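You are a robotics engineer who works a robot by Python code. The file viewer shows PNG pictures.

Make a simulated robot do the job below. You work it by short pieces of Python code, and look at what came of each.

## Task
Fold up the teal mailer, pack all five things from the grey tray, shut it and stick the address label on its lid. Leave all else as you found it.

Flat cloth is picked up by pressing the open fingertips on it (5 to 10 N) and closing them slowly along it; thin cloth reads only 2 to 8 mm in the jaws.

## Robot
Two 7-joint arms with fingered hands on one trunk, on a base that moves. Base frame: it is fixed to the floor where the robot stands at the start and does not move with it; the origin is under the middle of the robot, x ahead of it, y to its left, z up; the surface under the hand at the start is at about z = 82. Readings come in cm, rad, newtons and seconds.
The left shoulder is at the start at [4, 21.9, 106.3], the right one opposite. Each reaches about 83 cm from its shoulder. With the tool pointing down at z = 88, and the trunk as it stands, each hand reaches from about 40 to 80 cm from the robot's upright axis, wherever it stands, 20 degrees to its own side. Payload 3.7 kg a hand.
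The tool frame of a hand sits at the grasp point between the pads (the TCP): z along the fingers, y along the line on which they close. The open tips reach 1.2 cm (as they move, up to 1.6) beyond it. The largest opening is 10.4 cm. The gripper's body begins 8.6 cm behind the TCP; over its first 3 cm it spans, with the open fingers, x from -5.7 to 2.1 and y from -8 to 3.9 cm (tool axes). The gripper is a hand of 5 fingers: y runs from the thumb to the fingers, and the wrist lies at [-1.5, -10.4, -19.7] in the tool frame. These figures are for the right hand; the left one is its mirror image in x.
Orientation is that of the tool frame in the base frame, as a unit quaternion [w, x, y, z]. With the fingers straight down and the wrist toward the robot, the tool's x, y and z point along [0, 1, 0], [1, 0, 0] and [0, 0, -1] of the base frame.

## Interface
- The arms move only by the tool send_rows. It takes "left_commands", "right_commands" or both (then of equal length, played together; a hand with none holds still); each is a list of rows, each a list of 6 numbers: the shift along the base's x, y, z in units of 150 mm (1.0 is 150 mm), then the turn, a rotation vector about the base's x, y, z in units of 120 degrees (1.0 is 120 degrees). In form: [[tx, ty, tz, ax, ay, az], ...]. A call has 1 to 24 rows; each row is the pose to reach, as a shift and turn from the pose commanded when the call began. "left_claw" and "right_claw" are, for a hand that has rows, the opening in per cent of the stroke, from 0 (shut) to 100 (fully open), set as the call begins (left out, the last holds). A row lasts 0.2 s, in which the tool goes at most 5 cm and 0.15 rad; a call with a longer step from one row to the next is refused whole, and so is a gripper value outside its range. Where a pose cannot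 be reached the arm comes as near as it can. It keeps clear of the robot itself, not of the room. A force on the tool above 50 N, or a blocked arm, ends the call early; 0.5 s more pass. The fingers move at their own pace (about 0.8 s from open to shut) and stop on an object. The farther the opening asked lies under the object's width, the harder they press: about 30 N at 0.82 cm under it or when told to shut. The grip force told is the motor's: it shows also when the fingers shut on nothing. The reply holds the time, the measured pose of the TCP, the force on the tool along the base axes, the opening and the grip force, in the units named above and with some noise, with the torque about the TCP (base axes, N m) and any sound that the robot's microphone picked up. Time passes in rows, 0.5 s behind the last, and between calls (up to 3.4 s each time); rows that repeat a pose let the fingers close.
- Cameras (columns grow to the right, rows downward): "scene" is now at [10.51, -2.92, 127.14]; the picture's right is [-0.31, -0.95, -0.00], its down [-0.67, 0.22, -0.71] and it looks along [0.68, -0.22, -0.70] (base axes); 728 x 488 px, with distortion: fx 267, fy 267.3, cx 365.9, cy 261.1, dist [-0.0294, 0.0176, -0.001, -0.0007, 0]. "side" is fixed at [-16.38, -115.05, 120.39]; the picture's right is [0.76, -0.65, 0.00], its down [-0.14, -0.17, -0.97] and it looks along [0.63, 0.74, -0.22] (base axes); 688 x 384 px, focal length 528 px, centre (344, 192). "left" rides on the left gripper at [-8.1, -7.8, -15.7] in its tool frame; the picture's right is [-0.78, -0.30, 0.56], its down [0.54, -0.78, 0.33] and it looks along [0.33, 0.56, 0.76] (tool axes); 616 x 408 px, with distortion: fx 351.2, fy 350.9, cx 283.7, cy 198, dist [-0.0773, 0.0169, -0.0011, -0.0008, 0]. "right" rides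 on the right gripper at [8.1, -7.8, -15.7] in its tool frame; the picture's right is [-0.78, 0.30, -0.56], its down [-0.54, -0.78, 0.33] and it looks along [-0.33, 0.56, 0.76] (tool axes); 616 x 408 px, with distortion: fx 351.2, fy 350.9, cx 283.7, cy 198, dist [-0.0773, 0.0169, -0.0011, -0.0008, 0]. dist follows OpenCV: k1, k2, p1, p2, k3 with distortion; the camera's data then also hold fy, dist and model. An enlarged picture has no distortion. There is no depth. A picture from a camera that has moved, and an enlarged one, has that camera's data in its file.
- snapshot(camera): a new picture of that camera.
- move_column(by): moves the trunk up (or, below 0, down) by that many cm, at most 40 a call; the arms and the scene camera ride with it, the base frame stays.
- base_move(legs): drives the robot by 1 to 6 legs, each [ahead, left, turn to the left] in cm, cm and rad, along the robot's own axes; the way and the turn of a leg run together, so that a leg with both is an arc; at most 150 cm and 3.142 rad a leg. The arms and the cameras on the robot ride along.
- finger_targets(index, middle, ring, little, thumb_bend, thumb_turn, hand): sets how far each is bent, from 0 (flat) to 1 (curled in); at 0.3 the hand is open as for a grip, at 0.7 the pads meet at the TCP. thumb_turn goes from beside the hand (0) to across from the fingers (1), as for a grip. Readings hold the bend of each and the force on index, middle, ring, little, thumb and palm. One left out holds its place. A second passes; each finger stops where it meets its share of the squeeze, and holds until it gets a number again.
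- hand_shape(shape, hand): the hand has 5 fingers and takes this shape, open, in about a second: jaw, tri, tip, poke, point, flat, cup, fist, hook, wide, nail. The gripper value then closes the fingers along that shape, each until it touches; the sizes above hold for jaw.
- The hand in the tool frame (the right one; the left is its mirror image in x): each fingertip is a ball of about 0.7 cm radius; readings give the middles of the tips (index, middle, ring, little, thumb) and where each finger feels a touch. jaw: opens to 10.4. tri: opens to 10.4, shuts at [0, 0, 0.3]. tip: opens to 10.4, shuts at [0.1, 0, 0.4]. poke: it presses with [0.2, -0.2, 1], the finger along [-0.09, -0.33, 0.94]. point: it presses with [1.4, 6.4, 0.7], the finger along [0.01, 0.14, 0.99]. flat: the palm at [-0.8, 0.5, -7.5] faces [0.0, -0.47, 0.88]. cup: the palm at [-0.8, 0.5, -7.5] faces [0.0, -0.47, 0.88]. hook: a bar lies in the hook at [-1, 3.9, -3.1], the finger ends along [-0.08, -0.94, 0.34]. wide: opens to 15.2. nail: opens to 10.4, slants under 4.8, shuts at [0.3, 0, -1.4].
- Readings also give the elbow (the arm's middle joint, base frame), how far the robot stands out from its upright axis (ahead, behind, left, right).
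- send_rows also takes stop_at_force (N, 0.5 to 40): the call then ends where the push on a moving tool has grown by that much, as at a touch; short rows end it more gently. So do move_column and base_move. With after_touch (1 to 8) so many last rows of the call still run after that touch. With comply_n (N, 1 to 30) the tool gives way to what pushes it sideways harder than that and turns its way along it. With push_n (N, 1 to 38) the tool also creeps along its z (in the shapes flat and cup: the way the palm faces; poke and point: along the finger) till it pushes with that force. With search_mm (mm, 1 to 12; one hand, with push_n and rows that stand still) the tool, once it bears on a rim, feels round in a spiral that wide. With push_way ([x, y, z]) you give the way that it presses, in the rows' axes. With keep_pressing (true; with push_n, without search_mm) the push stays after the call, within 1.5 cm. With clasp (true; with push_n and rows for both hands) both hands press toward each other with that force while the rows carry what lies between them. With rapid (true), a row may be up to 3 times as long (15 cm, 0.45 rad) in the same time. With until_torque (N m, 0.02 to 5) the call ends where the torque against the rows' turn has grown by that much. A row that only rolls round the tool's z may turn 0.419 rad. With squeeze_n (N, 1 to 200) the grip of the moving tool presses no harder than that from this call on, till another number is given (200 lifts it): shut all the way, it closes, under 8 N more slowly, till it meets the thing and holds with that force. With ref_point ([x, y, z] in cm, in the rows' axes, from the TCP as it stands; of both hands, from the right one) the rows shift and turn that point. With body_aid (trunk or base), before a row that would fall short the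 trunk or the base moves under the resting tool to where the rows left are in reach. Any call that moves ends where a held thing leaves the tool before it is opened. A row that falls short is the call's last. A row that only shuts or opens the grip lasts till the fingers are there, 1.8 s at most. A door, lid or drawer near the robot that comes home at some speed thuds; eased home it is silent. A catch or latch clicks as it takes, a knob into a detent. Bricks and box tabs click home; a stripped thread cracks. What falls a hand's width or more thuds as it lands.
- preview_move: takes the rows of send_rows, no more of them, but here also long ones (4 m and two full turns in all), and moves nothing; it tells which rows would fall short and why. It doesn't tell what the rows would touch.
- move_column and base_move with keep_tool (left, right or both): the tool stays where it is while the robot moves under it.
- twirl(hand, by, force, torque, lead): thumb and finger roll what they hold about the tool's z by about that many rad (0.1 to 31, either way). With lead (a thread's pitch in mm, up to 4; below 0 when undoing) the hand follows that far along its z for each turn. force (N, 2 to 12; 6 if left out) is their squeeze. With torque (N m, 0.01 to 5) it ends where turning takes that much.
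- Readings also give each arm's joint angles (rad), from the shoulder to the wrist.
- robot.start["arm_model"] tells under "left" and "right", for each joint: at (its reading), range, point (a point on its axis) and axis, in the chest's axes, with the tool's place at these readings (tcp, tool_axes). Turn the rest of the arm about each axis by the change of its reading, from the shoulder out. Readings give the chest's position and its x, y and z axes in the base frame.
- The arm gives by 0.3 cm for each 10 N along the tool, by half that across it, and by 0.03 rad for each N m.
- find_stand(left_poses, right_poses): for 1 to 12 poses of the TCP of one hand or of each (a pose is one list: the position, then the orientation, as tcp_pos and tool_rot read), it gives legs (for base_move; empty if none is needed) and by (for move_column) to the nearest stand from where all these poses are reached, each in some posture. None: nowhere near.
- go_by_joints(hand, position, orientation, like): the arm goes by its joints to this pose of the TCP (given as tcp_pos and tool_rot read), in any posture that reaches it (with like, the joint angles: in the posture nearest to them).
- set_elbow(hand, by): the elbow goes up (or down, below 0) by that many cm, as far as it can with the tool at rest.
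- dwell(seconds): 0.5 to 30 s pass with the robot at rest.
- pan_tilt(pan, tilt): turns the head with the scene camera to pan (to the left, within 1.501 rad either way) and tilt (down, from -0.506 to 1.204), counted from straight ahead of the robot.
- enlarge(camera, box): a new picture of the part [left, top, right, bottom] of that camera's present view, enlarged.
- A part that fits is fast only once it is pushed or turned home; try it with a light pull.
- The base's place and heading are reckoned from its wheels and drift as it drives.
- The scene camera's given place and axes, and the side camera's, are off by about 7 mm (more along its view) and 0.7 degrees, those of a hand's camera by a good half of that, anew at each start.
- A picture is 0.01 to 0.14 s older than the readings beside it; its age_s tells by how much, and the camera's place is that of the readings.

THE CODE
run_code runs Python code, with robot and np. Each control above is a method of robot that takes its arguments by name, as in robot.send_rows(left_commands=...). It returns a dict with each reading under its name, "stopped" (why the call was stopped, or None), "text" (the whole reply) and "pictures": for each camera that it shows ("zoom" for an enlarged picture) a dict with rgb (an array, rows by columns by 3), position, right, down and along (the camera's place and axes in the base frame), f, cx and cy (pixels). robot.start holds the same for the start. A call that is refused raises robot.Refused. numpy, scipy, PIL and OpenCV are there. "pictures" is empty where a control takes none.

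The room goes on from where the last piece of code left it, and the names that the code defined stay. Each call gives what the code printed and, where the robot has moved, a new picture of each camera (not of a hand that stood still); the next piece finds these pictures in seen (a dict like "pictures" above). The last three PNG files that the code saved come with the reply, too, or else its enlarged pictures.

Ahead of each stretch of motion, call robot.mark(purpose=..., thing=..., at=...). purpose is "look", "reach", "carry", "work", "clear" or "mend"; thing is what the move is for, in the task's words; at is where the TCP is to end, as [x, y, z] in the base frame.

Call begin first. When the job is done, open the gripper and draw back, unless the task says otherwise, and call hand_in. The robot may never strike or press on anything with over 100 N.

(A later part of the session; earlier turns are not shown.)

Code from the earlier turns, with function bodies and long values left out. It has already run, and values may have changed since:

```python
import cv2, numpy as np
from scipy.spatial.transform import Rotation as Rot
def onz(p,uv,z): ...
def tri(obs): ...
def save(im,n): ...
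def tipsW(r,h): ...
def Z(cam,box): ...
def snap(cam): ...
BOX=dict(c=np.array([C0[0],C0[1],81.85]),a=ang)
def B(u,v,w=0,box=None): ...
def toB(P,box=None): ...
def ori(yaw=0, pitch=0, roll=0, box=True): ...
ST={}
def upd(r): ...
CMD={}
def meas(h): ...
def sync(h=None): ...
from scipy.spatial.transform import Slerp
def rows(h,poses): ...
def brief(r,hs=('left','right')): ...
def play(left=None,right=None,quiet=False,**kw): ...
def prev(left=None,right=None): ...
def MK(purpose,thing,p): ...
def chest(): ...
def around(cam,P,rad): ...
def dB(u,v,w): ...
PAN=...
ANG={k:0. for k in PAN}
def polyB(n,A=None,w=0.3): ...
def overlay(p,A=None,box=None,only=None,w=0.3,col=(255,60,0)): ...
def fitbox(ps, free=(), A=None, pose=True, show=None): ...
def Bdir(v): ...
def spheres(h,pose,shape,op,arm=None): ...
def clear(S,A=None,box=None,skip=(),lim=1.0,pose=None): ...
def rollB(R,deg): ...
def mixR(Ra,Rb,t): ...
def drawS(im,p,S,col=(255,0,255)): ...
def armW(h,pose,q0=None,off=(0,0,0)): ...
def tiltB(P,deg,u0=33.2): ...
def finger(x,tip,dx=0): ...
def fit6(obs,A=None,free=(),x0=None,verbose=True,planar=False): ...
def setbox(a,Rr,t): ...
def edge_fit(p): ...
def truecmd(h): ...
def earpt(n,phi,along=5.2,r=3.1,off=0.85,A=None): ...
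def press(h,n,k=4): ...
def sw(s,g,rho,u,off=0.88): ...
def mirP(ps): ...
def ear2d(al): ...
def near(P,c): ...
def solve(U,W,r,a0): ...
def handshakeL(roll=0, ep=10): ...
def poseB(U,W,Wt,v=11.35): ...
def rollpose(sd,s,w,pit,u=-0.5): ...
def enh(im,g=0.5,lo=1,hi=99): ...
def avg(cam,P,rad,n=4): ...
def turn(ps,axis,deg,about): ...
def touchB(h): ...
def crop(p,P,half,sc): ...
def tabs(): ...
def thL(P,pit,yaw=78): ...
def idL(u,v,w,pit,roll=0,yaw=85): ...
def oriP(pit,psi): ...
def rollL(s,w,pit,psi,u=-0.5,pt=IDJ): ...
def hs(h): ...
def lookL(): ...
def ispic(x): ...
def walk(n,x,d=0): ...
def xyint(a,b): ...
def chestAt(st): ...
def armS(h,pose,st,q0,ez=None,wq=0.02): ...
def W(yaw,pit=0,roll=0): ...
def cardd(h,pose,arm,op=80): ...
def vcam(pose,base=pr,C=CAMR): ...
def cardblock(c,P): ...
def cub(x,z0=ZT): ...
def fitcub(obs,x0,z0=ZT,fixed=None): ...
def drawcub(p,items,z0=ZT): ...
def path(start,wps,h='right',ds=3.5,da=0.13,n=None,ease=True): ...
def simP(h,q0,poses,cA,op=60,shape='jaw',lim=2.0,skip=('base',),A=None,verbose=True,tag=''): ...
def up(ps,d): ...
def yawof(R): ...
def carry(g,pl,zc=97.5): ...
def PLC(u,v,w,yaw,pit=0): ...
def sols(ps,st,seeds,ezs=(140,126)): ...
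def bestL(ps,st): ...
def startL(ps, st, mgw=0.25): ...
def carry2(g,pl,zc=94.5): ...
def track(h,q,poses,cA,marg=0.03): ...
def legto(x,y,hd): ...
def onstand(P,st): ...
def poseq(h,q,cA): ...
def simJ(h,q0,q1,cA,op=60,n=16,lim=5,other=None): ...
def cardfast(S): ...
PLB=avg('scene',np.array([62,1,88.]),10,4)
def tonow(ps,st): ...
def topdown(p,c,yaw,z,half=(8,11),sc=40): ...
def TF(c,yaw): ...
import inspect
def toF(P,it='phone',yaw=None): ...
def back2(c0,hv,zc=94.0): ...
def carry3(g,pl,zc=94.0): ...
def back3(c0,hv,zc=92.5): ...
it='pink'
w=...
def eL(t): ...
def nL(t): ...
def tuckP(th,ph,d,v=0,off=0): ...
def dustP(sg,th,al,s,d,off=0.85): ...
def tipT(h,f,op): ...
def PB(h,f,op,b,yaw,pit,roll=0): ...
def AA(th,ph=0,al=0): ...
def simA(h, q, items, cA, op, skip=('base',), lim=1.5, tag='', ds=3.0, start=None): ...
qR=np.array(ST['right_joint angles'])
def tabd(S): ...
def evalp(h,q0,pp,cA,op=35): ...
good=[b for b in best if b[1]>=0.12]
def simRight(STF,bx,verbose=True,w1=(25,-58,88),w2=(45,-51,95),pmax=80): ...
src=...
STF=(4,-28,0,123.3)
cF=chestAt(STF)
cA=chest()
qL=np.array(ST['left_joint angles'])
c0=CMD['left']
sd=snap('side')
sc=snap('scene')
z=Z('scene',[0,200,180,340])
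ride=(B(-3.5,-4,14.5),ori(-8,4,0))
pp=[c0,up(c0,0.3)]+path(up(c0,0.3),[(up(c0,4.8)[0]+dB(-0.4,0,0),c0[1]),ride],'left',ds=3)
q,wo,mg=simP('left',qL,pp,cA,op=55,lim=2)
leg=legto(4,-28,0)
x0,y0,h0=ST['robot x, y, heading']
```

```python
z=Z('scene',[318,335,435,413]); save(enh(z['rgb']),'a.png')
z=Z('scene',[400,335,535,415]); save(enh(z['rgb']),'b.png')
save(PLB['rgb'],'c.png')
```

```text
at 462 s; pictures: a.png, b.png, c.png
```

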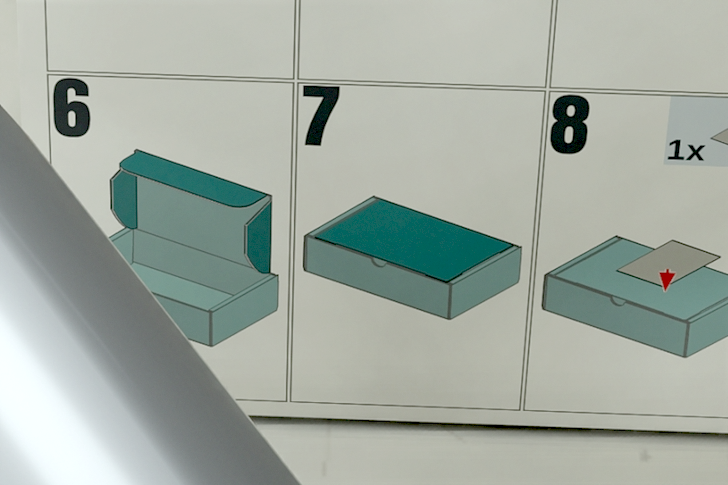

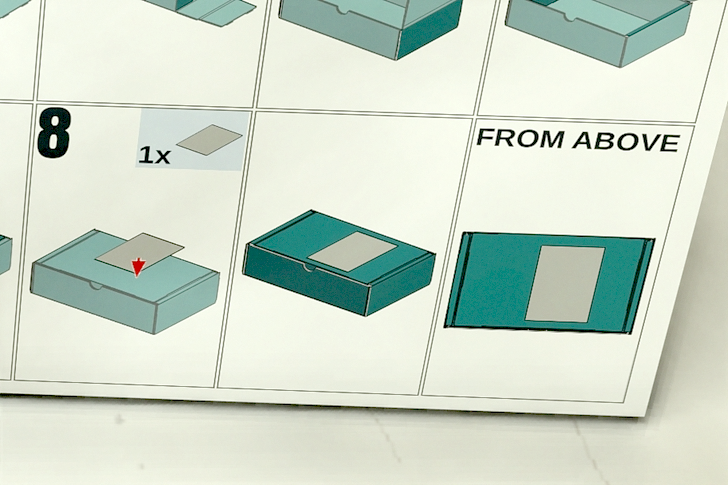

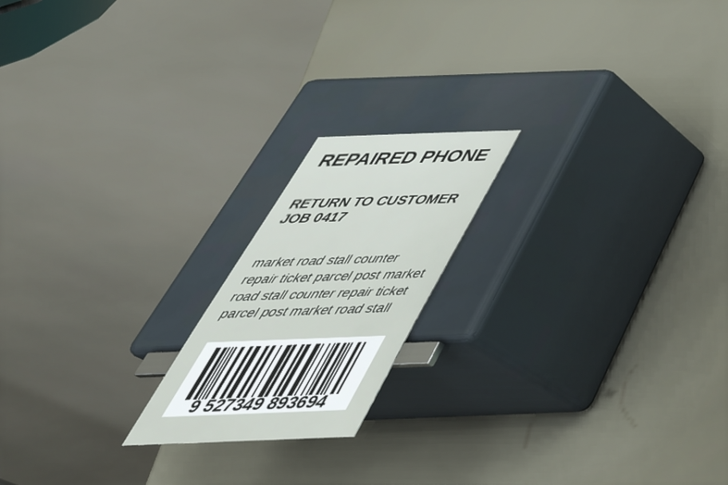

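```python
leg=legto(4,-28,0); print(leg)
MK('reach','teal mailer',onstand(meas('left')[0],(4,-28,0)))
r=upd(robot.base_move(legs=[leg])); sync('left'); sync('right'); brief(r); print(ST['robot x, y, heading'],ST['chest position'],ST['left_elbow'],ST['right_elbow'])
if not r['stopped']:
    MK('look','teal mailer',meas('left')[0])
    r=upd(robot.pan_tilt(pan=0.0,tilt=0.8))
    ps_=around('scene',B(0,0,9),22); save(overlay(ps_,ANG),'a.png')
```

```text
[-32.76181325861456, 45.30189554267505, 0.799]
t 465.3 stopped: None
  left B [-36.9   87.68  14.74] err [0. 0. 0.] rot 0.000 F [0.1, -0.8, 0.2] T [-0.01, 0.03, 0.01] w 5.72 ff [0.0, 0.0, 0.0, 0.1, 0.0, 0.0]
  right B [-61.38   0.82 -21.95] err [0. 0. 0.] rot 0.000 F [-0.1, 0.6, 0.1] T [-0.01, -0.01, 0.0] w 4.25 ff [0.1, 0.0, 0.1, 0.1, 0.1, 0.0]
[4.34, -27.91, -0.004] [3.91, -27.9, 123.65] [-10.38, 19.77, 119.83] [9.65, -76.35, 106.36]
at 467 s; pictures: scene, right, left, side, a.png
```

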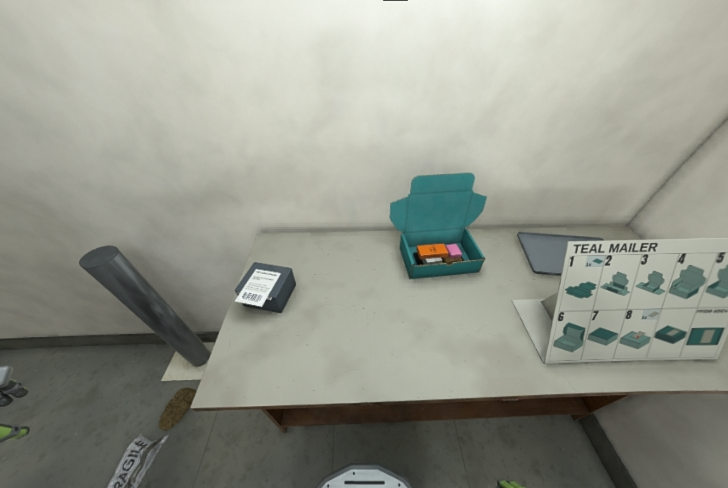

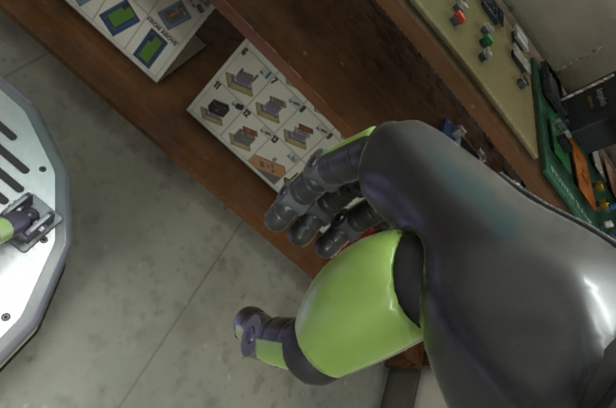

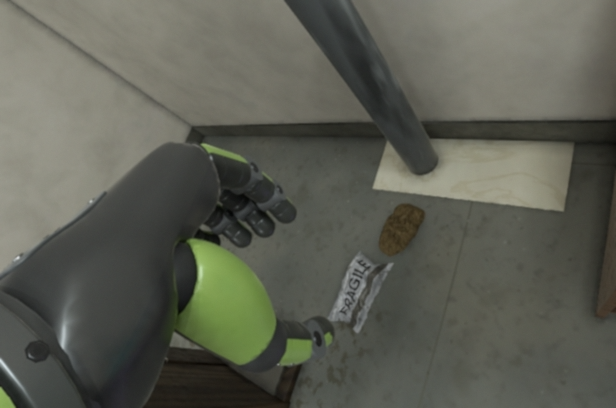

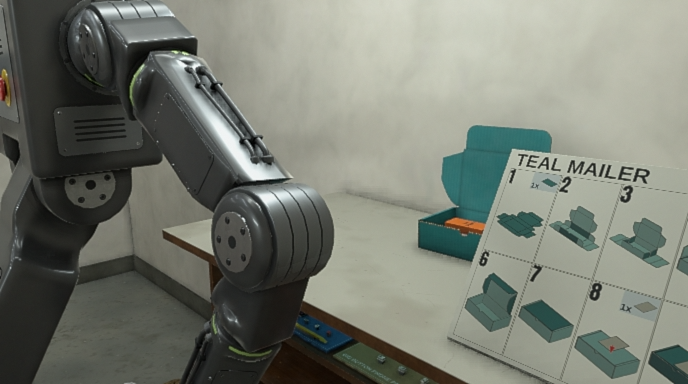

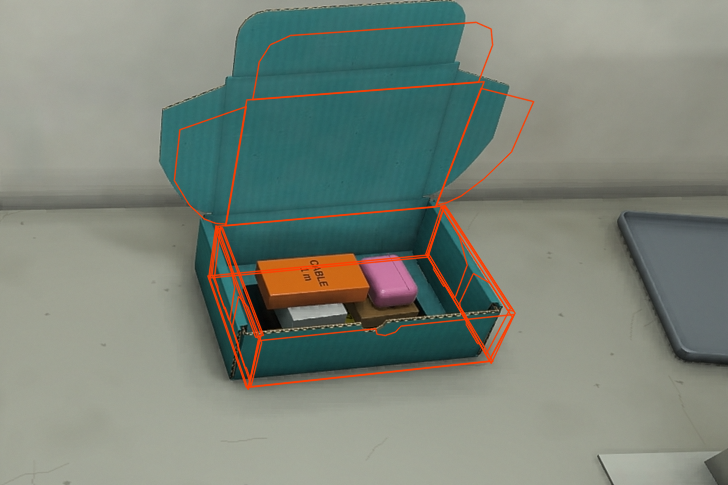

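```python
ANG.update(back=88,lid=-6)
ps_=avg('scene',B(0,0,11),22,3); sd_=avg('side',B(0,0,11),22,3)
b,a=fitbox([ps_],free=('lid',)); b2,a2=fitbox([ps_,sd_],free=('lid',)); print(b,b2)
save(overlay(ps_,a,b),'a.png'); save(overlay(sd_,a,b),'b.png')
```

```text
shift [1.01 0.97 0.  ] yaw 7.21 {'lid': np.float64(-3.8)} cost 11421 3525
shift [0.97 1.02 0.  ] yaw 6.26 {'lid': np.float64(-4.3)} cost 37724 27925
{'c': array([ 77.09, -52.36,  81.85]), 'a': np.float64(0.1257553704275571)} {'c': array([ 77.05, -52.32,  81.85]), 'a': np.float64(0.1093068040245749)}
at 467 s; pictures: a.png, b.png
```

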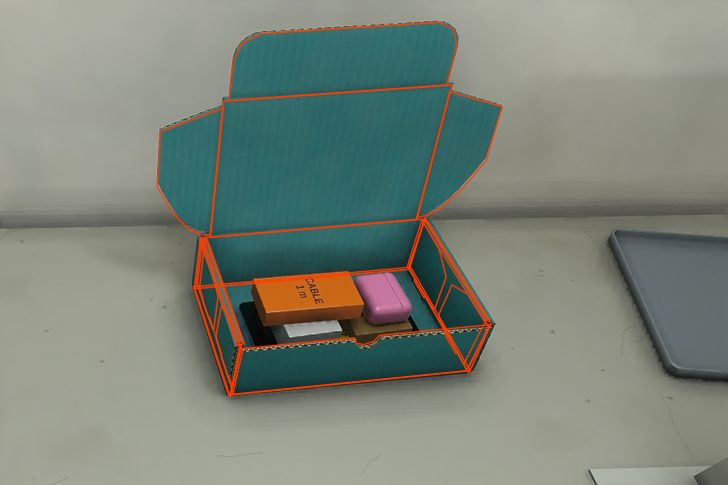

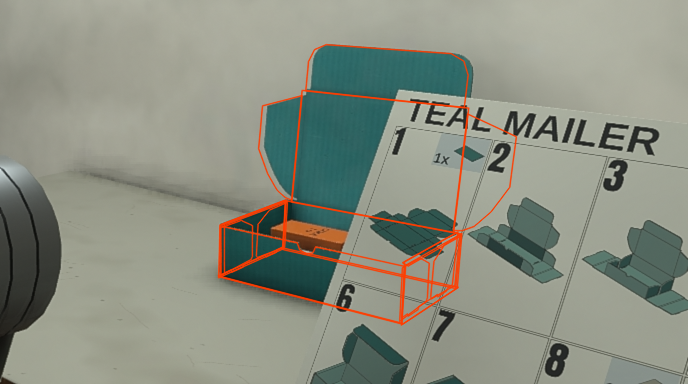

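```python
BOX.update(b); ANG.update(back=88,lid=-4.5)
cA=chest(); qR=np.array(ST['right_joint angles']); qL=np.array(ST['left_joint angles'])
gw=(B(-7.45,6.8,4.9),ori(0,0)); hovW=(gw[0]+[-0.8,0,5.0],ori(0,3))
wR=[(np.array([24.,-58,87]),good[2][4][1]),(np.array([45.,-51,96]),good[2][5][1]),hovW]
pR=path(CMD['right'],wR,'right',ds=4.4,da=0.135); n=len(pR)
Q,mg,dq,tot,tb=evalp('right',qR,pR,cA); print(n,'mg %.2f dq %.2f tb %.1f'%(mg,dq,tb)); simP('right',qR,pR+[gw],cA,op=30); print(Q[-1].round(2))
rdyL=(np.array([50.,3,102]),W(-10,5,-20))
pL=path(CMD['left'],[(np.array([44.,19,100]),W(18,5,-8)),rdyL],'left',n=n)
q,_,_=simP('left',qL,pL,cA,op=55); print(q.round(2))
prev(left=pL,right=pR)
```

```text
22 mg 0.23 dq 0.24 tb 6.1
 n 23 mg (0.23, 4, 12) err 0.0 dq 0.24 ez 103..114>109 {'card': (13.0, 22), 'wall': (19.2, 22), 'front': (1.3, (-1.0, 2.0, 0.0), 22)}
[ 1.06  0.57 -1.12  1.31  0.74 -1.    0.61]
 n 22 mg (0.27, 4, 0) err 0.0 dq 0.06 ez 119..124>124 {'card': (72.6, 21), 'wall': (37.9, 21)}
[ 1.81  1.46 -1.98  1.98  1.54 -0.61  0.48]
every row is in reach
left fingertips at the last pose, as now bent (base frame): [[53.3, 1.9, 102.1], [53.6, 3.5, 101.5], [53.9, 5.1, 101.3], [54.3, 6.9, 101.9], [46.2, 3.6, 101.4]]
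right fingertips at the last pose, as now bent (base frame): [[70.7, -45.6, 91.4], [71.0, -47.3, 91.4], [71.1, -49.0, 91.8], [71.5, -50.4, 93.0], [65.2, -46.9, 91.2]]
at 467 s; pictures: scene, side
```

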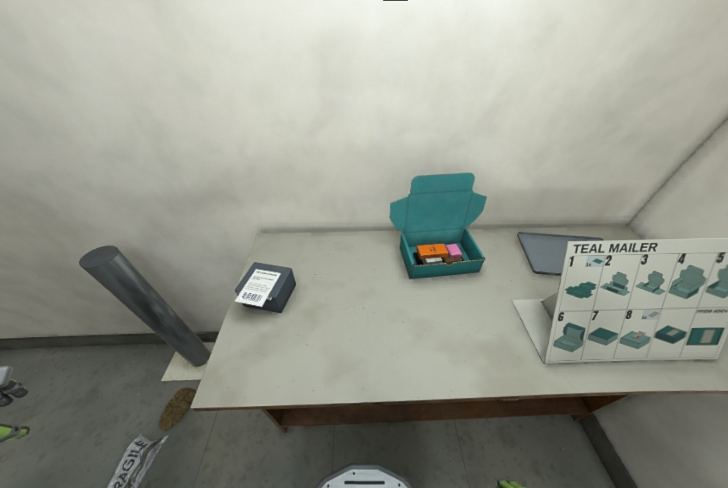

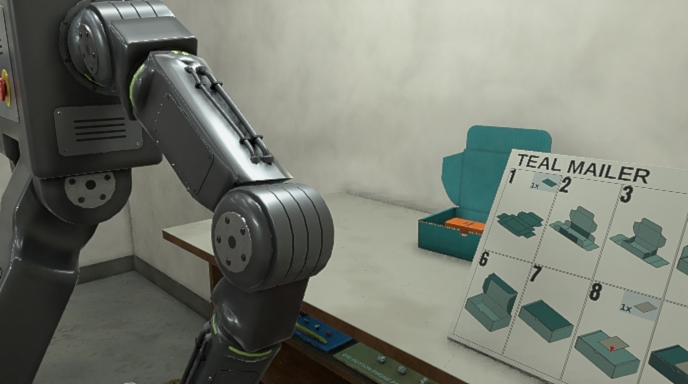

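```python
LS=avg('scene',np.array([61,1,88.]),11,6); save(enh(LS['rgb'],0.8),'a.png')
MK('reach','teal mailer',hovW[0])
r=play(left=pL,right=pR,right_claw=30)
print(ST['right_joint angles'],ST['left_joint angles'])
p=snap('right'); save(overlay(p,ANG),'b.png')
LL1=snap('left')
```

```text
t 472.5 stopped: None
  left B [-19.99  58.47  19.97] err [-0.05  0.15 -0.18] rot 0.001 F [0.7, 0.8, 0.2] T [-0.01, -0.03, -0.02] w 5.72 ff [0.1, 0.0, 0.0, 0.0, 0.1, 0.1]
  right B [-8.31  6.88  9.71] err [-0.06 -0.03 -0.19] rot 0.007 F [-0.1, -0.4, 0.0] T [0.01, -0.02, -0.02] w 2.95 ff [0.0, 0.1, 0.0, 0.1, 0.0, 0.0]
  > left joints allow a turn about the tool's z of: [0.0, -2.967]
  > right joints allow a turn about the tool's z of: [1.745, -1.222]
[1.035, 0.572, -1.091, 1.342, 0.716, -1.019, 0.613] [1.723, 1.482, -1.89, 1.997, 1.525, -0.613, 0.476]
at 472 s; pictures: scene, right, left, side, a.png, b.png
```

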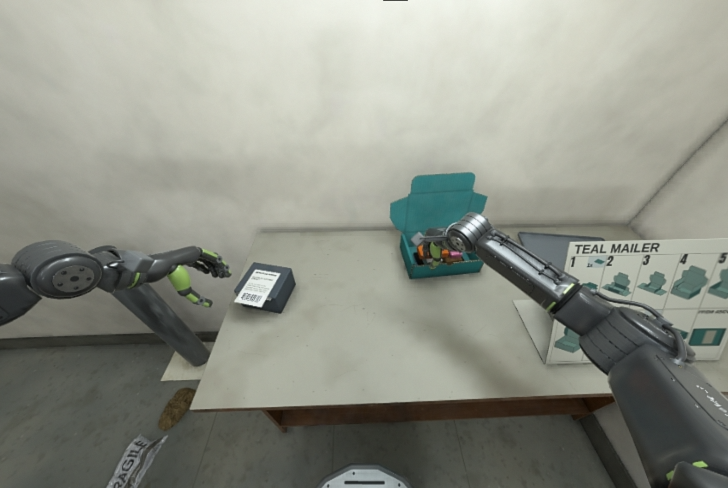

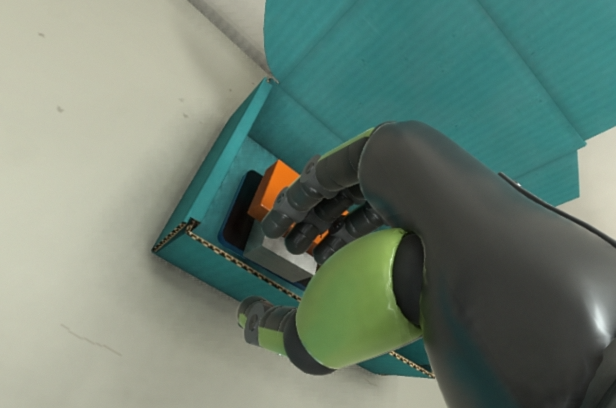

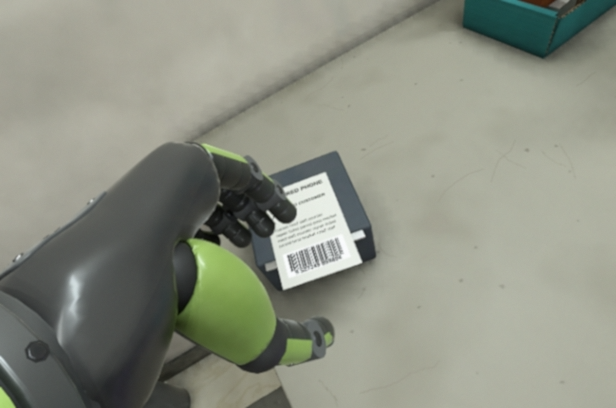

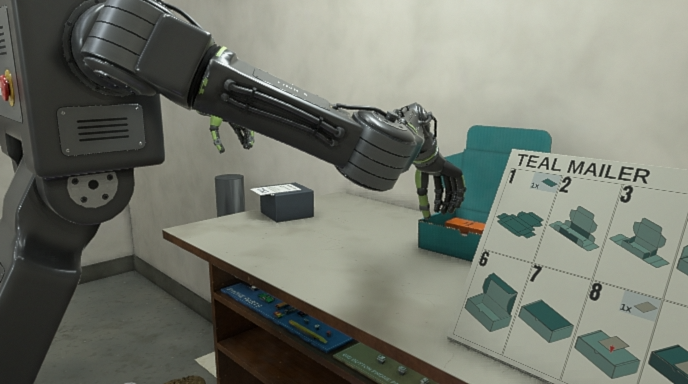

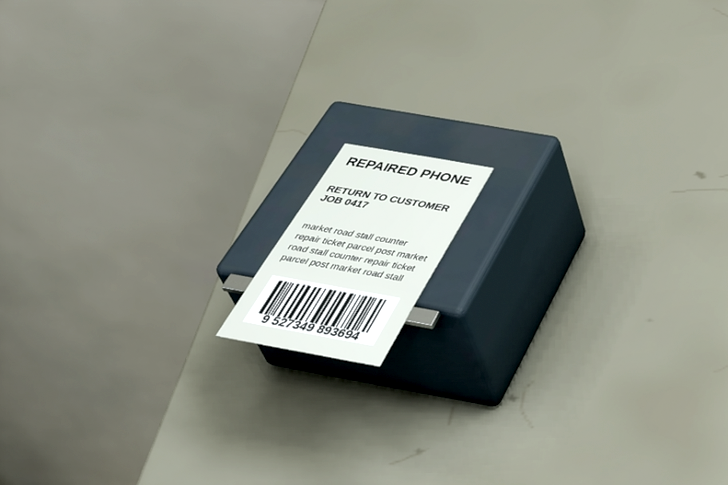

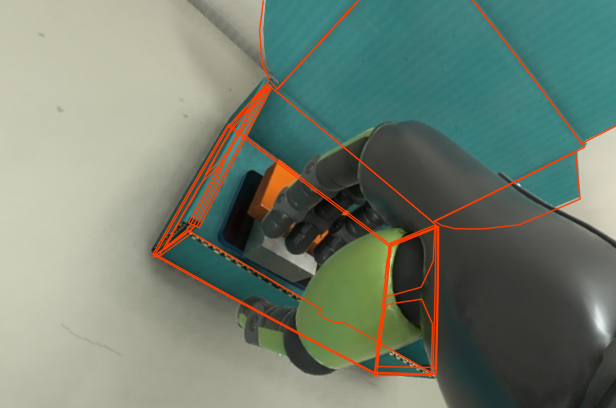

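```python
LL=avg('left',np.array([60,1,89.]),9,6); LD=avg('side',np.array([61,1,87.]),10,6)
gw=(B(-7.25,6.8,5.1),ori(0,0))
MK('reach','teal mailer',gw[0])
r=play(right=[(gw[0]+[-0.4,0,3.3],ori(0,2)),up(gw,1.3),up(gw,0.3),gw])
r=play(right=[gw]*3,right_claw=0,squeeze_n=20); print(r['right_gripper_force'])
save(enh(LL['rgb'],0.8),'a.png'); save(enh(LD['rgb'],0.8),'b.png')
```

```text
t 474.3 stopped: None
  right B [-7.19  6.87  5.  ] err [ 0.06  0.07 -0.1 ] rot 0.003 F [-0.4, 0.2, -0.2] T [0.02, 0.0, -0.02] w 2.94 ff [0.0, 0.0, 0.1, 0.0, 0.0, 0.1]
  > right joints allow a turn about the tool's z of: [1.396, -0.873]
t 476.2 stopped: None
  right B [-7.21  6.79  5.01] err [ 0.04 -0.01 -0.09] rot 0.003 F [2.0, -1.2, 0.3] T [0.0, -0.03, 0.02] w 0.01 ff [16.8, 3.2, 2.8, 0.9, 22.3, 0.1]
  > left_mean force: [-0.09, 0.06, 0.21]
  > right_mean force: [0.87, -0.36, 0.37]
  > right_touch: [[1.02, -0.26, 0.38], [-1.06, -0.31, 0.33], [-2.85, -0.35, 0.07], [-4.36, -0.44, -1.12], [0.12, -0.56, 0.23]]
  > right joints allow a turn about the tool's z of: [1.396, -0.873]
20.1
at 476 s; pictures: scene, right, side, a.png, b.png
```

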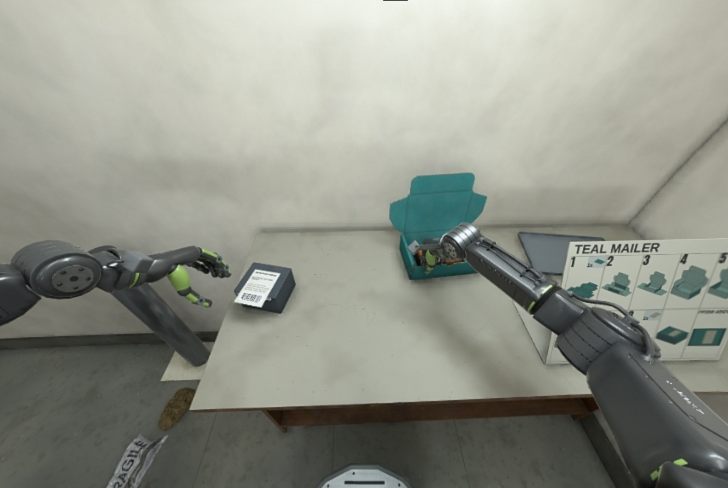

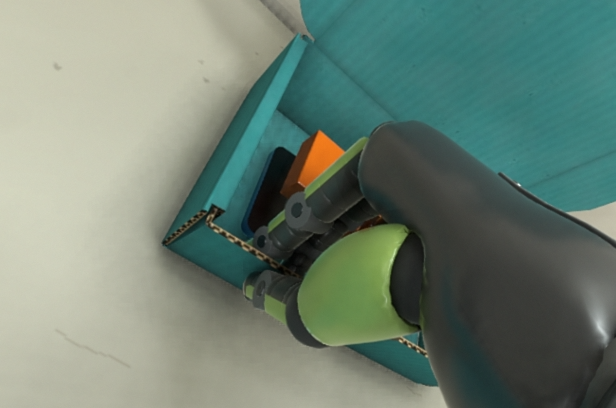

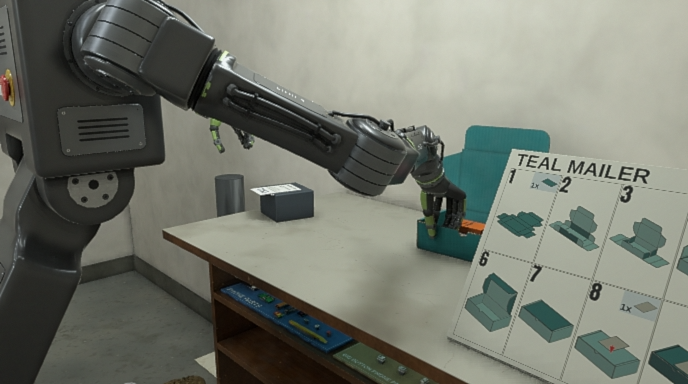

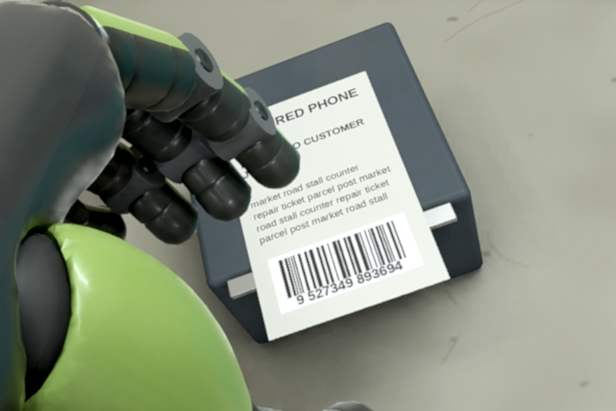

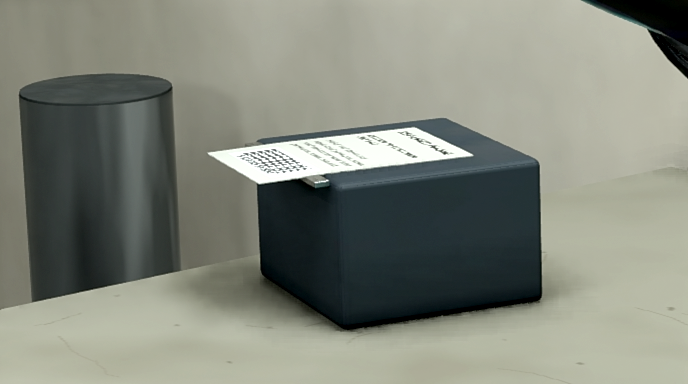

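```python
tgt=(np.array([49.05,-21.2,gw[0][2]+0.05]),W(0,0))
n=15; s=np.linspace(0,1,n+1)[1:]; s=s-np.sin(2*np.pi*s)/(2*np.pi)*0.75
sl=Slerp([0,1],Rot.concatenate([gw[1],tgt[1]])); pD=[((1-t)*gw[0]+t*tgt[0],sl(min(t,1))) for t in s]
MK('carry','teal mailer',tgt[0])
r=play(right=pD)
BOX.update(c=np.array([56.,-28,81.85]),a=0.0)
ps_=avg('scene',B(0,0,11),22,3); sd_=avg('side',B(0,0,11),22,3)
b,a=fitbox([ps_],free=('lid',)); save(overlay(ps_,a,b),'a.png'); save(overlay(sd_,a,b),'b.png')
```

```text
t 479.6 stopped: None
  right B [-23.93  34.4    5.12] err [-0.01 -0.03 -0.03] rot 0.007 F [-0.1, 0.4, 0.4] T [0.02, -0.02, 0.01] w 0.01 ff [14.2, 3.6, 1.9, 0.0, 19.6, 0.1]
  > right_touch: [[0.65, 0.02, 0.5], [-1.01, -0.26, 0.29], [-2.68, -0.62, 0.03], -, [0.0, -0.44, 0.28]]
  > right joints allow a turn about the tool's z of: [1.571, -2.793]
shift [-0.34 -1.22  0.  ] yaw -8.16 {'lid': np.float64(-2.0)} cost 15724 2971
at 480 s; pictures: scene, right, side, a.png, b.png
```

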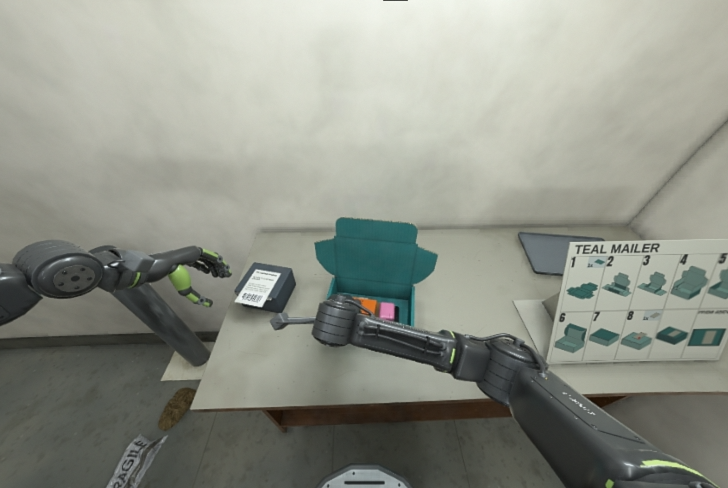

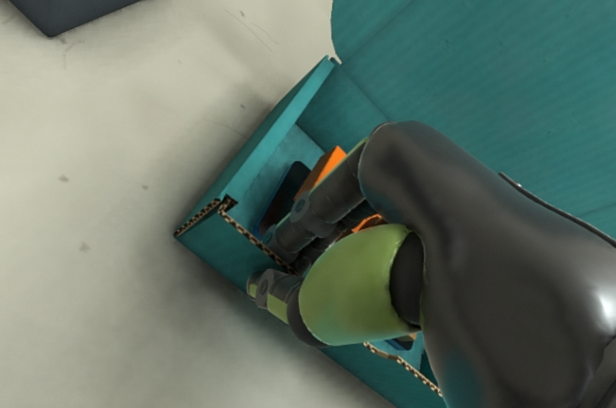

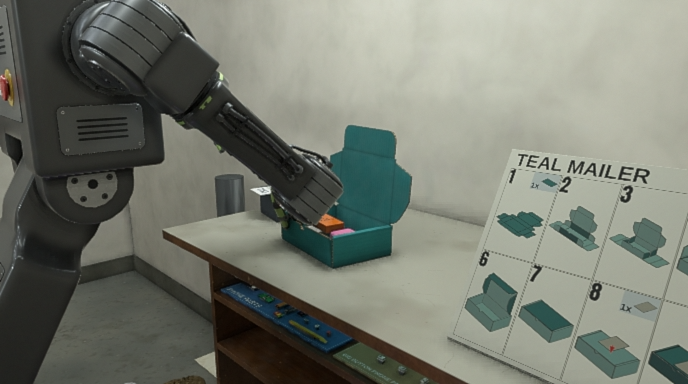

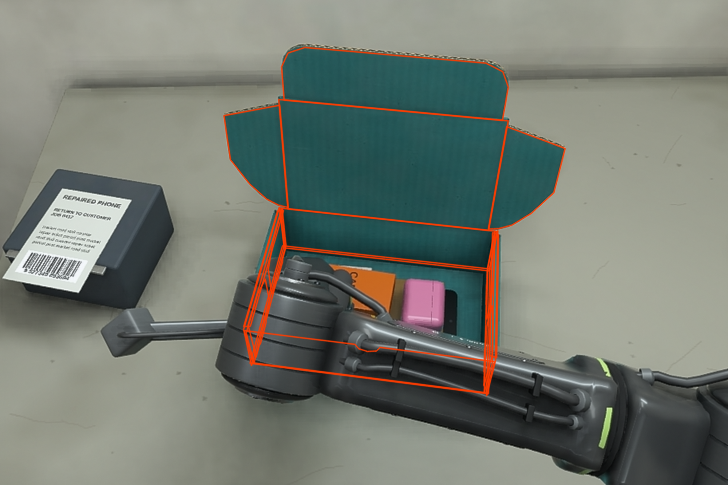

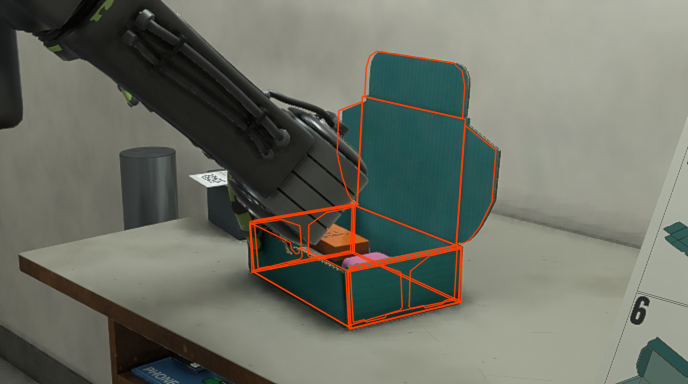

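```python
BOX.update(b); ANG.update(a)
pr_=snap('right'); pl_=snap('left')
b,a=fitbox([ps_,pr_,pl_],free=('lid','tuck')); 
save(overlay(pr_,a,b),'a.png'); save(overlay(pl_,a,b),'b.png'); save(overlay(ps_,a,b),'c.png')
b3,a3=fitbox([ps_,sd_],free=('lid','tuck'))
print(b,b3, toB(touchB(ST,'right')) if False else '')
T=tipsW(ST,'right'); print(toB(T).round(2))
```

```text
shift [-0.68  0.15  0.  ] yaw -8.63 {'lid': np.float64(-5.6), 'tuck': np.float64(4.0)} cost 6663 5395
shift [-0.15  0.03  0.  ] yaw -8.28 {'lid': np.float64(-3.6), 'tuck': np.float64(2.4)} cost 6946 6684
{'c': array([ 55.  , -28.98,  81.85]), 'a': np.float64(-0.15059233995245577)} {'c': array([ 55.51, -29.17,  81.85]), 'a': np.float64(-0.1444720703110262)} 
[[-7.32  7.57  4.66]
 [-7.28  5.87  4.87]
 [-7.41  4.19  5.26]
 [-6.95  2.8   6.32]
 [-8.54  6.79  4.81]]
at 480 s; pictures: a.png, b.png, c.png
```

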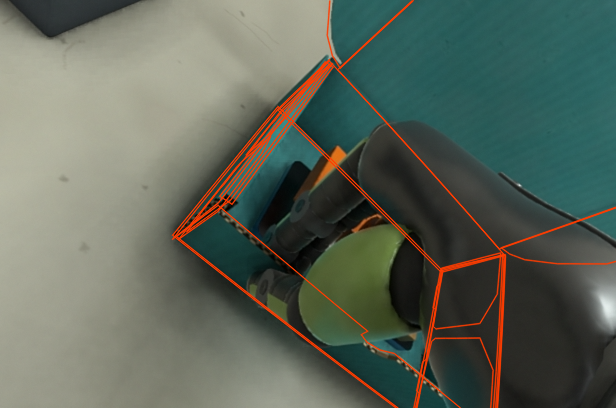

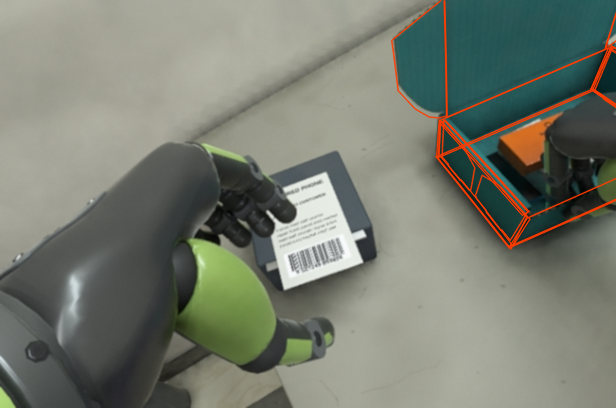

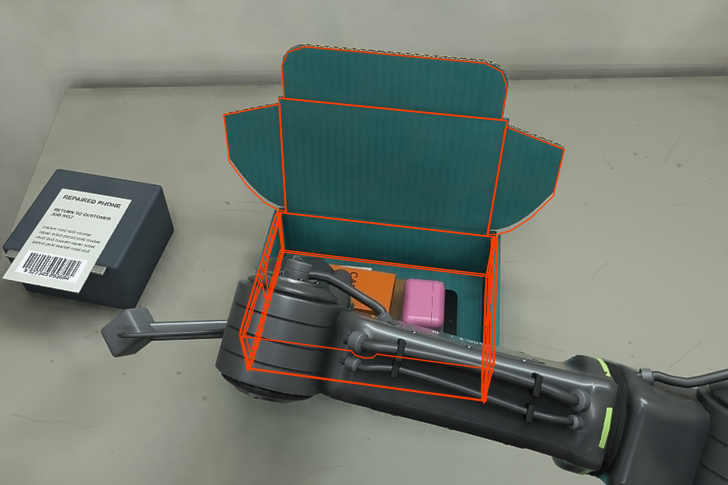

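```python
BOX.update(b); ANG.update(a)
b,a=fitbox([ps_,pr_,pl_,sd_],free=('back','lid','tuck'))
save(overlay(sd_,a,b),'a.png'); save(overlay(ps_,a,b),'c.png')
BOX.update(b); ANG.update(a); print(BOX)
for n in ('lid','tuck'): print(polyB(n,a).round(2).tolist())
z1=avg('side',B(7.5,0,21),9,4); z2=avg('scene',B(7.5,0,21),13,4); save(np.vstack([np.pad(overlay(z1,a,b),((0,0),(0,40),(0,0))),overlay(z2,a,b)]),'b.png')
```

```text
shift [ 0.01 -0.13  0.  ] yaw -8.16 {'back': np.float64(87.4), 'lid': np.float64(-5.2), 'tuck': np.float64(4.8)} cost 9670 9328
{'c': array([ 54.99, -29.11,  81.85]), 'a': np.float64(-0.14239223873661422)}
[[7.29, -10.25, 6.51], [9.19, -10.25, 20.33], [9.19, 10.25, 20.33], [7.29, 10.25, 6.51]]
[[9.19, -9.75, 20.32], [9.37, -9.75, 23.87], [9.45, -9.1, 25.36], [9.49, -7.6, 26.06], [9.49, 7.6, 26.06], [9.45, 9.1, 25.36], [9.37, 9.75, 23.87], [9.19, 9.75, 20.32]]
at 480 s; pictures: a.png, c.png, b.png
```

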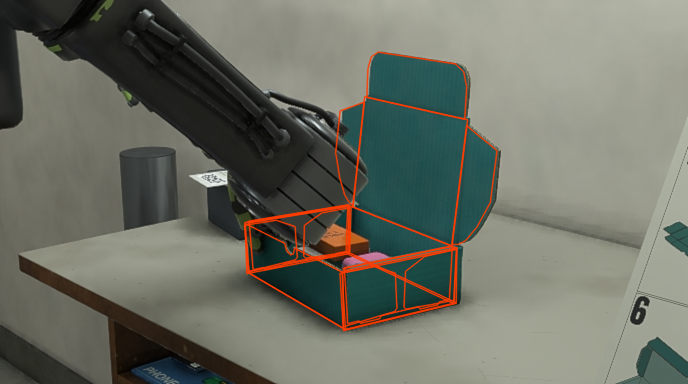

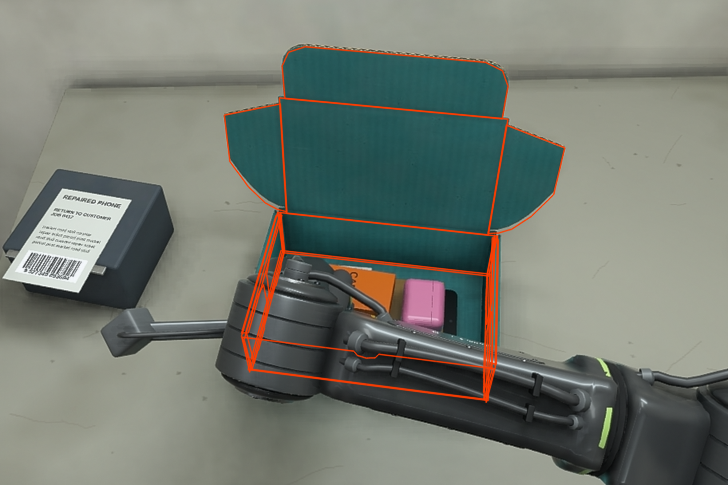

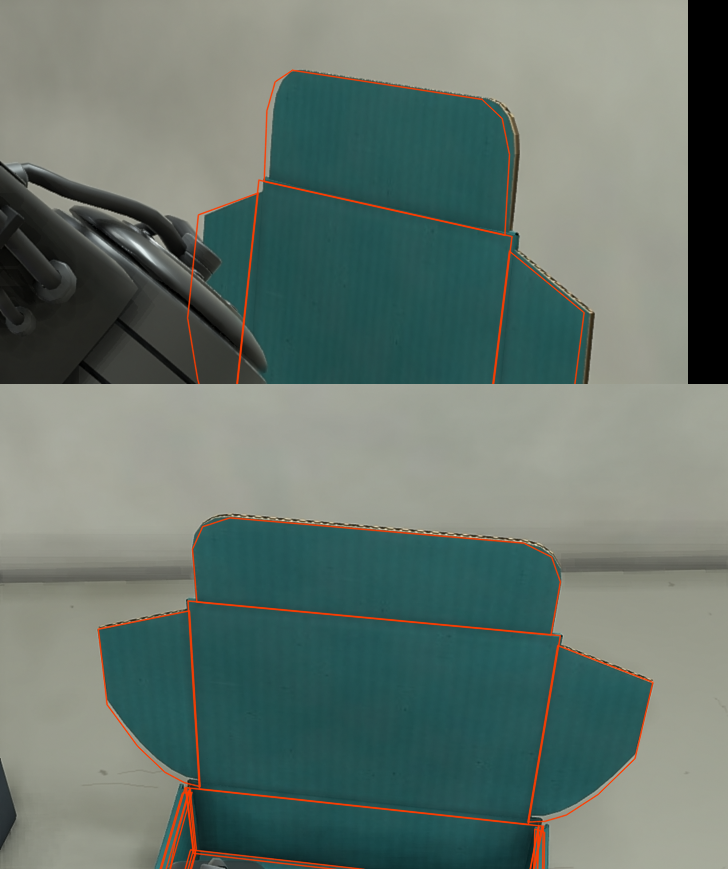

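```python
H0=np.array([7.3,0,6.5])
def AA(th,ph=0,al=0,alR=None):
    a=dict(ANG); a.update(back=87.4,lid=th+2.6,tuck=ph,dL=al,dR=al if alR is None else alR); return a
cA=chest(); qR=np.array(ST['right_joint angles']); c0=CMD['right']; A0=AA(-7.8,4.8)
gt=PB('right','c',35,tuckP(-7.8,4.8,3.4,1),0,-3)
w=[up(c0,4),PB('right','c',35,(-1,4.5,21),4,6),PB('right','c',35,(5.5,1.5,28.3),1,0),up(gt,4.3),gt]
pT=[c0]+path(c0,w,'right',ds=4.0)[:-1]+[up(gt,0.8),gt]
q,_,_=simP('right',qR,pT[3:],cA,op=38,A=A0,lim=2)
it=[(PB('right','c',0,tuckP(th,ph,3.4,1),0,pt),AA(th,ph)) for th,ph,pt in [(-10,28,13),(-13,57,35),(-15,87,58),(-15,116,81)]]
simA('right',q,it,cA,0,tag='crease',start=gt,skip=('base','tuck'))
prev(right=pT)
MK('reach','tuck flap of the mailer',gt[0])
r=play(right=pT,right_claw=38)
z1=avg('side',B(7.5,0,22),9,2); p=snap('right'); save(overlay(p,A0),'a.png'); save(overlay(z1,A0),'b.png')
```

```text
Traceback (most recent call last):
  File "code229", line 6, in <module>
    gt=PB('right','c',35,tuckP(-7.8,4.8,3.4,1),0,-3)
                         ~~~~~^^^^^^^^^^^^^^^^
  File "code212", line 6, in tuckP
    def tuckP(th,ph,d,v=0,off=0): return H0+LL*eL(th)+d*eL(th+ph)-off*nL(th+ph)+[0,v,0]
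                                            ~~^~~~~~~
TypeError: unsupported operand type(s) for *: 'dict' and 'float'
at 480 s; pictures: none, as the robot has not moved
```

```python
LLP=LL; LL=13.95
gt=PB('right','c',35,tuckP(-7.8,4.8,3.4,1),0,-3)
w=[up(c0,4),PB('right','c',35,(-1,4.5,21),4,6),PB('right','c',35,(5.5,1.5,28.3),1,0),up(gt,4.3),gt]
pT=[c0]+path(c0,w,'right',ds=4.0)[:-1]+[up(gt,0.8),gt]
q,wo,mg=simP('right',qR,pT[3:],cA,op=38,A=A0,lim=2)
it=[(PB('right','c',0,tuckP(th,ph,3.4,1),0,pt),AA(th,ph)) for th,ph,pt in [(-10,28,13),(-13,57,35),(-15,87,58),(-15,116,81)]]
simA('right',q,it,cA,0,tag='crease',start=gt,skip=('base','tuck'))
t=robot.preview_move(right_commands=rows('right',pT))['text']; print(t[:200])
if 'every row is in reach' in t and min(v[0] for v in wo.values())>0.4:
    MK('reach','tuck flap of the mailer',gt[0])
    r=play(right=pT,right_claw=38)
    z1=avg('side',B(7.5,0,22),9,2); p=snap('right'); save(overlay(p,A0),'a.png'); save(overlay(z1,A0),'b.png')
```

```text
n 10 mg (0.15, 6, 4) err 0.0 dq 0.18 ez 106..116>114 {'card': (19.9, 2), 'wall': (23.9, 7), 'tuck': (1.5, (-1.0, 3.0, 0.0), 6)}
crease 0 mg (0.32, 6) err 0.0 ws 46 el [ 37. -54. 112.] {'card': (18.6, 0)}
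crease 1 mg (0.38, 6) err 0.0 ws 42 el [ 35. -56. 109.] {'card': (17.3, 0)}
crease 2 mg (0.44, 6) err 0.0 ws 43 el [ 34. -56. 106.] {'card': (17.2, 0)}
crease 3 mg (0.39, 6) err 0.0 ws 50 el [ 32. -54. 104.] {'card': (18.6, 0)}
every row is in reach
right fingertips at the last pose, as now bent (base frame): [[64.8, -29.0, 105.4], [64.4, -30.6, 105.5], [63.9, -32.2, 105.8], [64.0, -33.7, 107.0], [63.5, -29.3, 105.5]]
t 483.6 stopped: None
  right B [ 9.48  0.91 23.78] err [ 0.09 -0.09 -0.24] rot 0.007 F [0.3, -0.3, -0.6] T [0.0, -0.03, -0.01] w 3.92 ff [0.1, 0.0, 0.0, 0.0, 0.0, 0.0]
  > right joints allow a turn about the tool's z of: [1.047, -1.745]
at 484 s; pictures: scene, right, side, a.png, b.png
```

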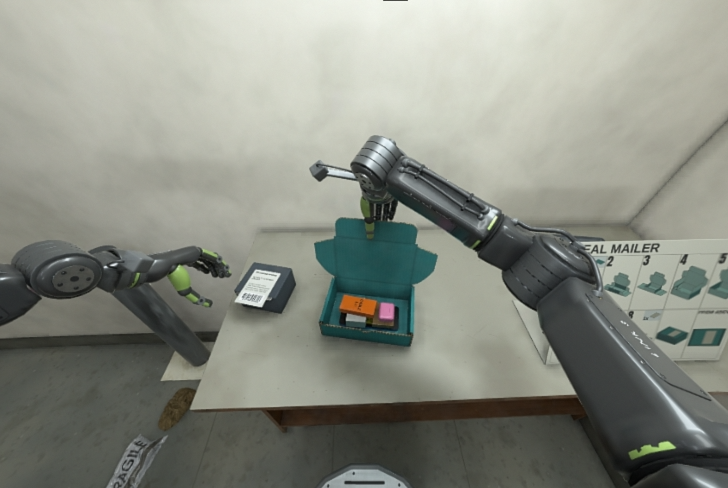

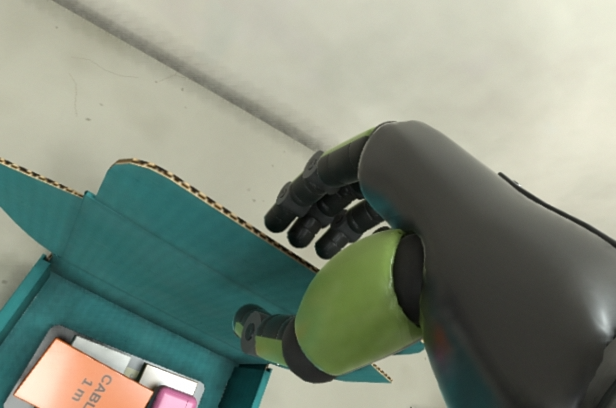

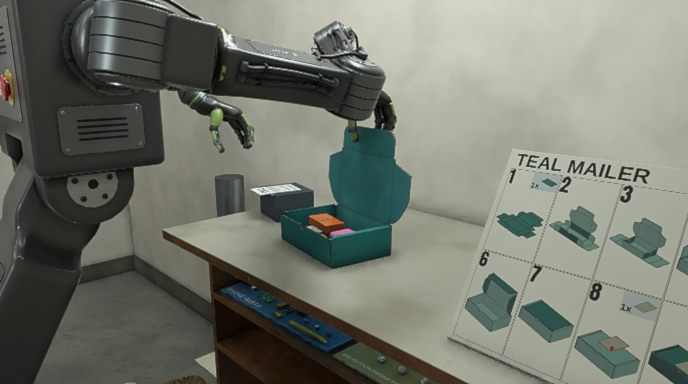

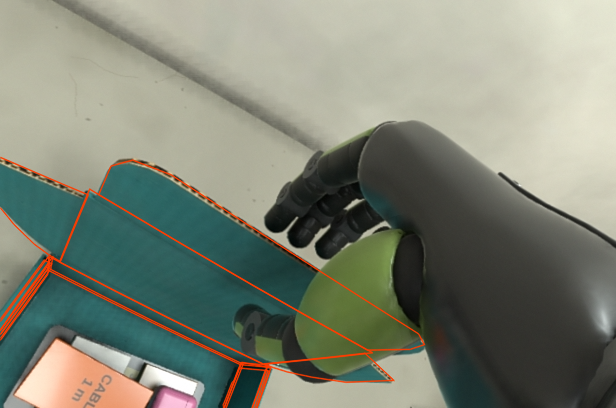

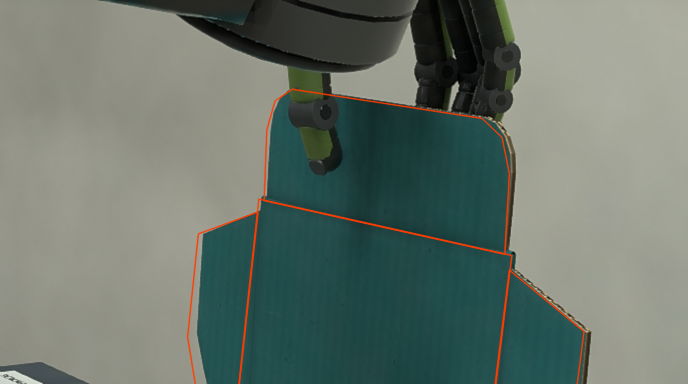

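```python
save(enh(avg('scene',B(0,0,3),14,3)['rgb']),'c.png')
MK('work','tuck flap of the mailer',PB('right','c',0,tuckP(-15,116,3.4,1),0,81)[0])
r=play(right=[gt]*3,right_claw=0,squeeze_n=20)
def crs(ph):
    th=np.interp(ph,[4.8,28,57,87,130],[-7.8,-10,-13,-15,-15]); pt=np.interp(ph,[4.8,28,57,87,116,130],[-3,15,37,59,81,90])
    return PB('right','c',0,tuckP(th,ph,3.4,1),0,pt)
r=play(right=[crs(x) for x in (9,17,26,35,44,52,58,61)])
z1=avg('side',B(7.5,0,20),10,2); save(overlay(z1,AA(-13,61)),'b.png')
```

```text
t 486.4 stopped: None
  right B [ 9.46  0.75 23.87] err [ 0.08 -0.25 -0.15] rot 0.010 F [-0.9, -1.0, 0.1] T [-0.07, 0.03, 0.02] w 0.02 ff [14.3, 2.8, 2.7, 1.4, 21.1, 0.0]
  > left_mean force: [-0.11, 0.02, 0.04]
  > right_mean force: [-0.06, -0.3, -0.07]
  > right_touch: [[1.13, -0.26, 0.3], [-1.02, -0.31, 0.3], [-2.65, -0.32, 0.04], [-4.14, -0.26, -1.1], [0.2, -0.66, 0.3]]
  > right joints allow a turn about the tool's z of: [1.047, -1.745]
t 488.4 stopped: None
  right B [ 7.52  0.99 23.48] err [-0.27 -0.01  0.89] rot 0.018 F [-0.6, -1.8, 15.2] T [-0.2, 0.12, 0.17] w 0.02 ff [13.0, 5.8, 3.8, 4.8, 21.0, 0.0]
  > right_touch: [[0.79, 0.03, 0.37], [-1.16, -0.11, 0.31], [-2.81, -0.08, -0.07], [-4.28, 0.15, -1.25], [0.02, -0.25, 0.32]]
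  > right joints allow a turn about the tool's z of: [1.222, -1.571]
at 489 s; pictures: scene, right, side, c.png, b.png
```

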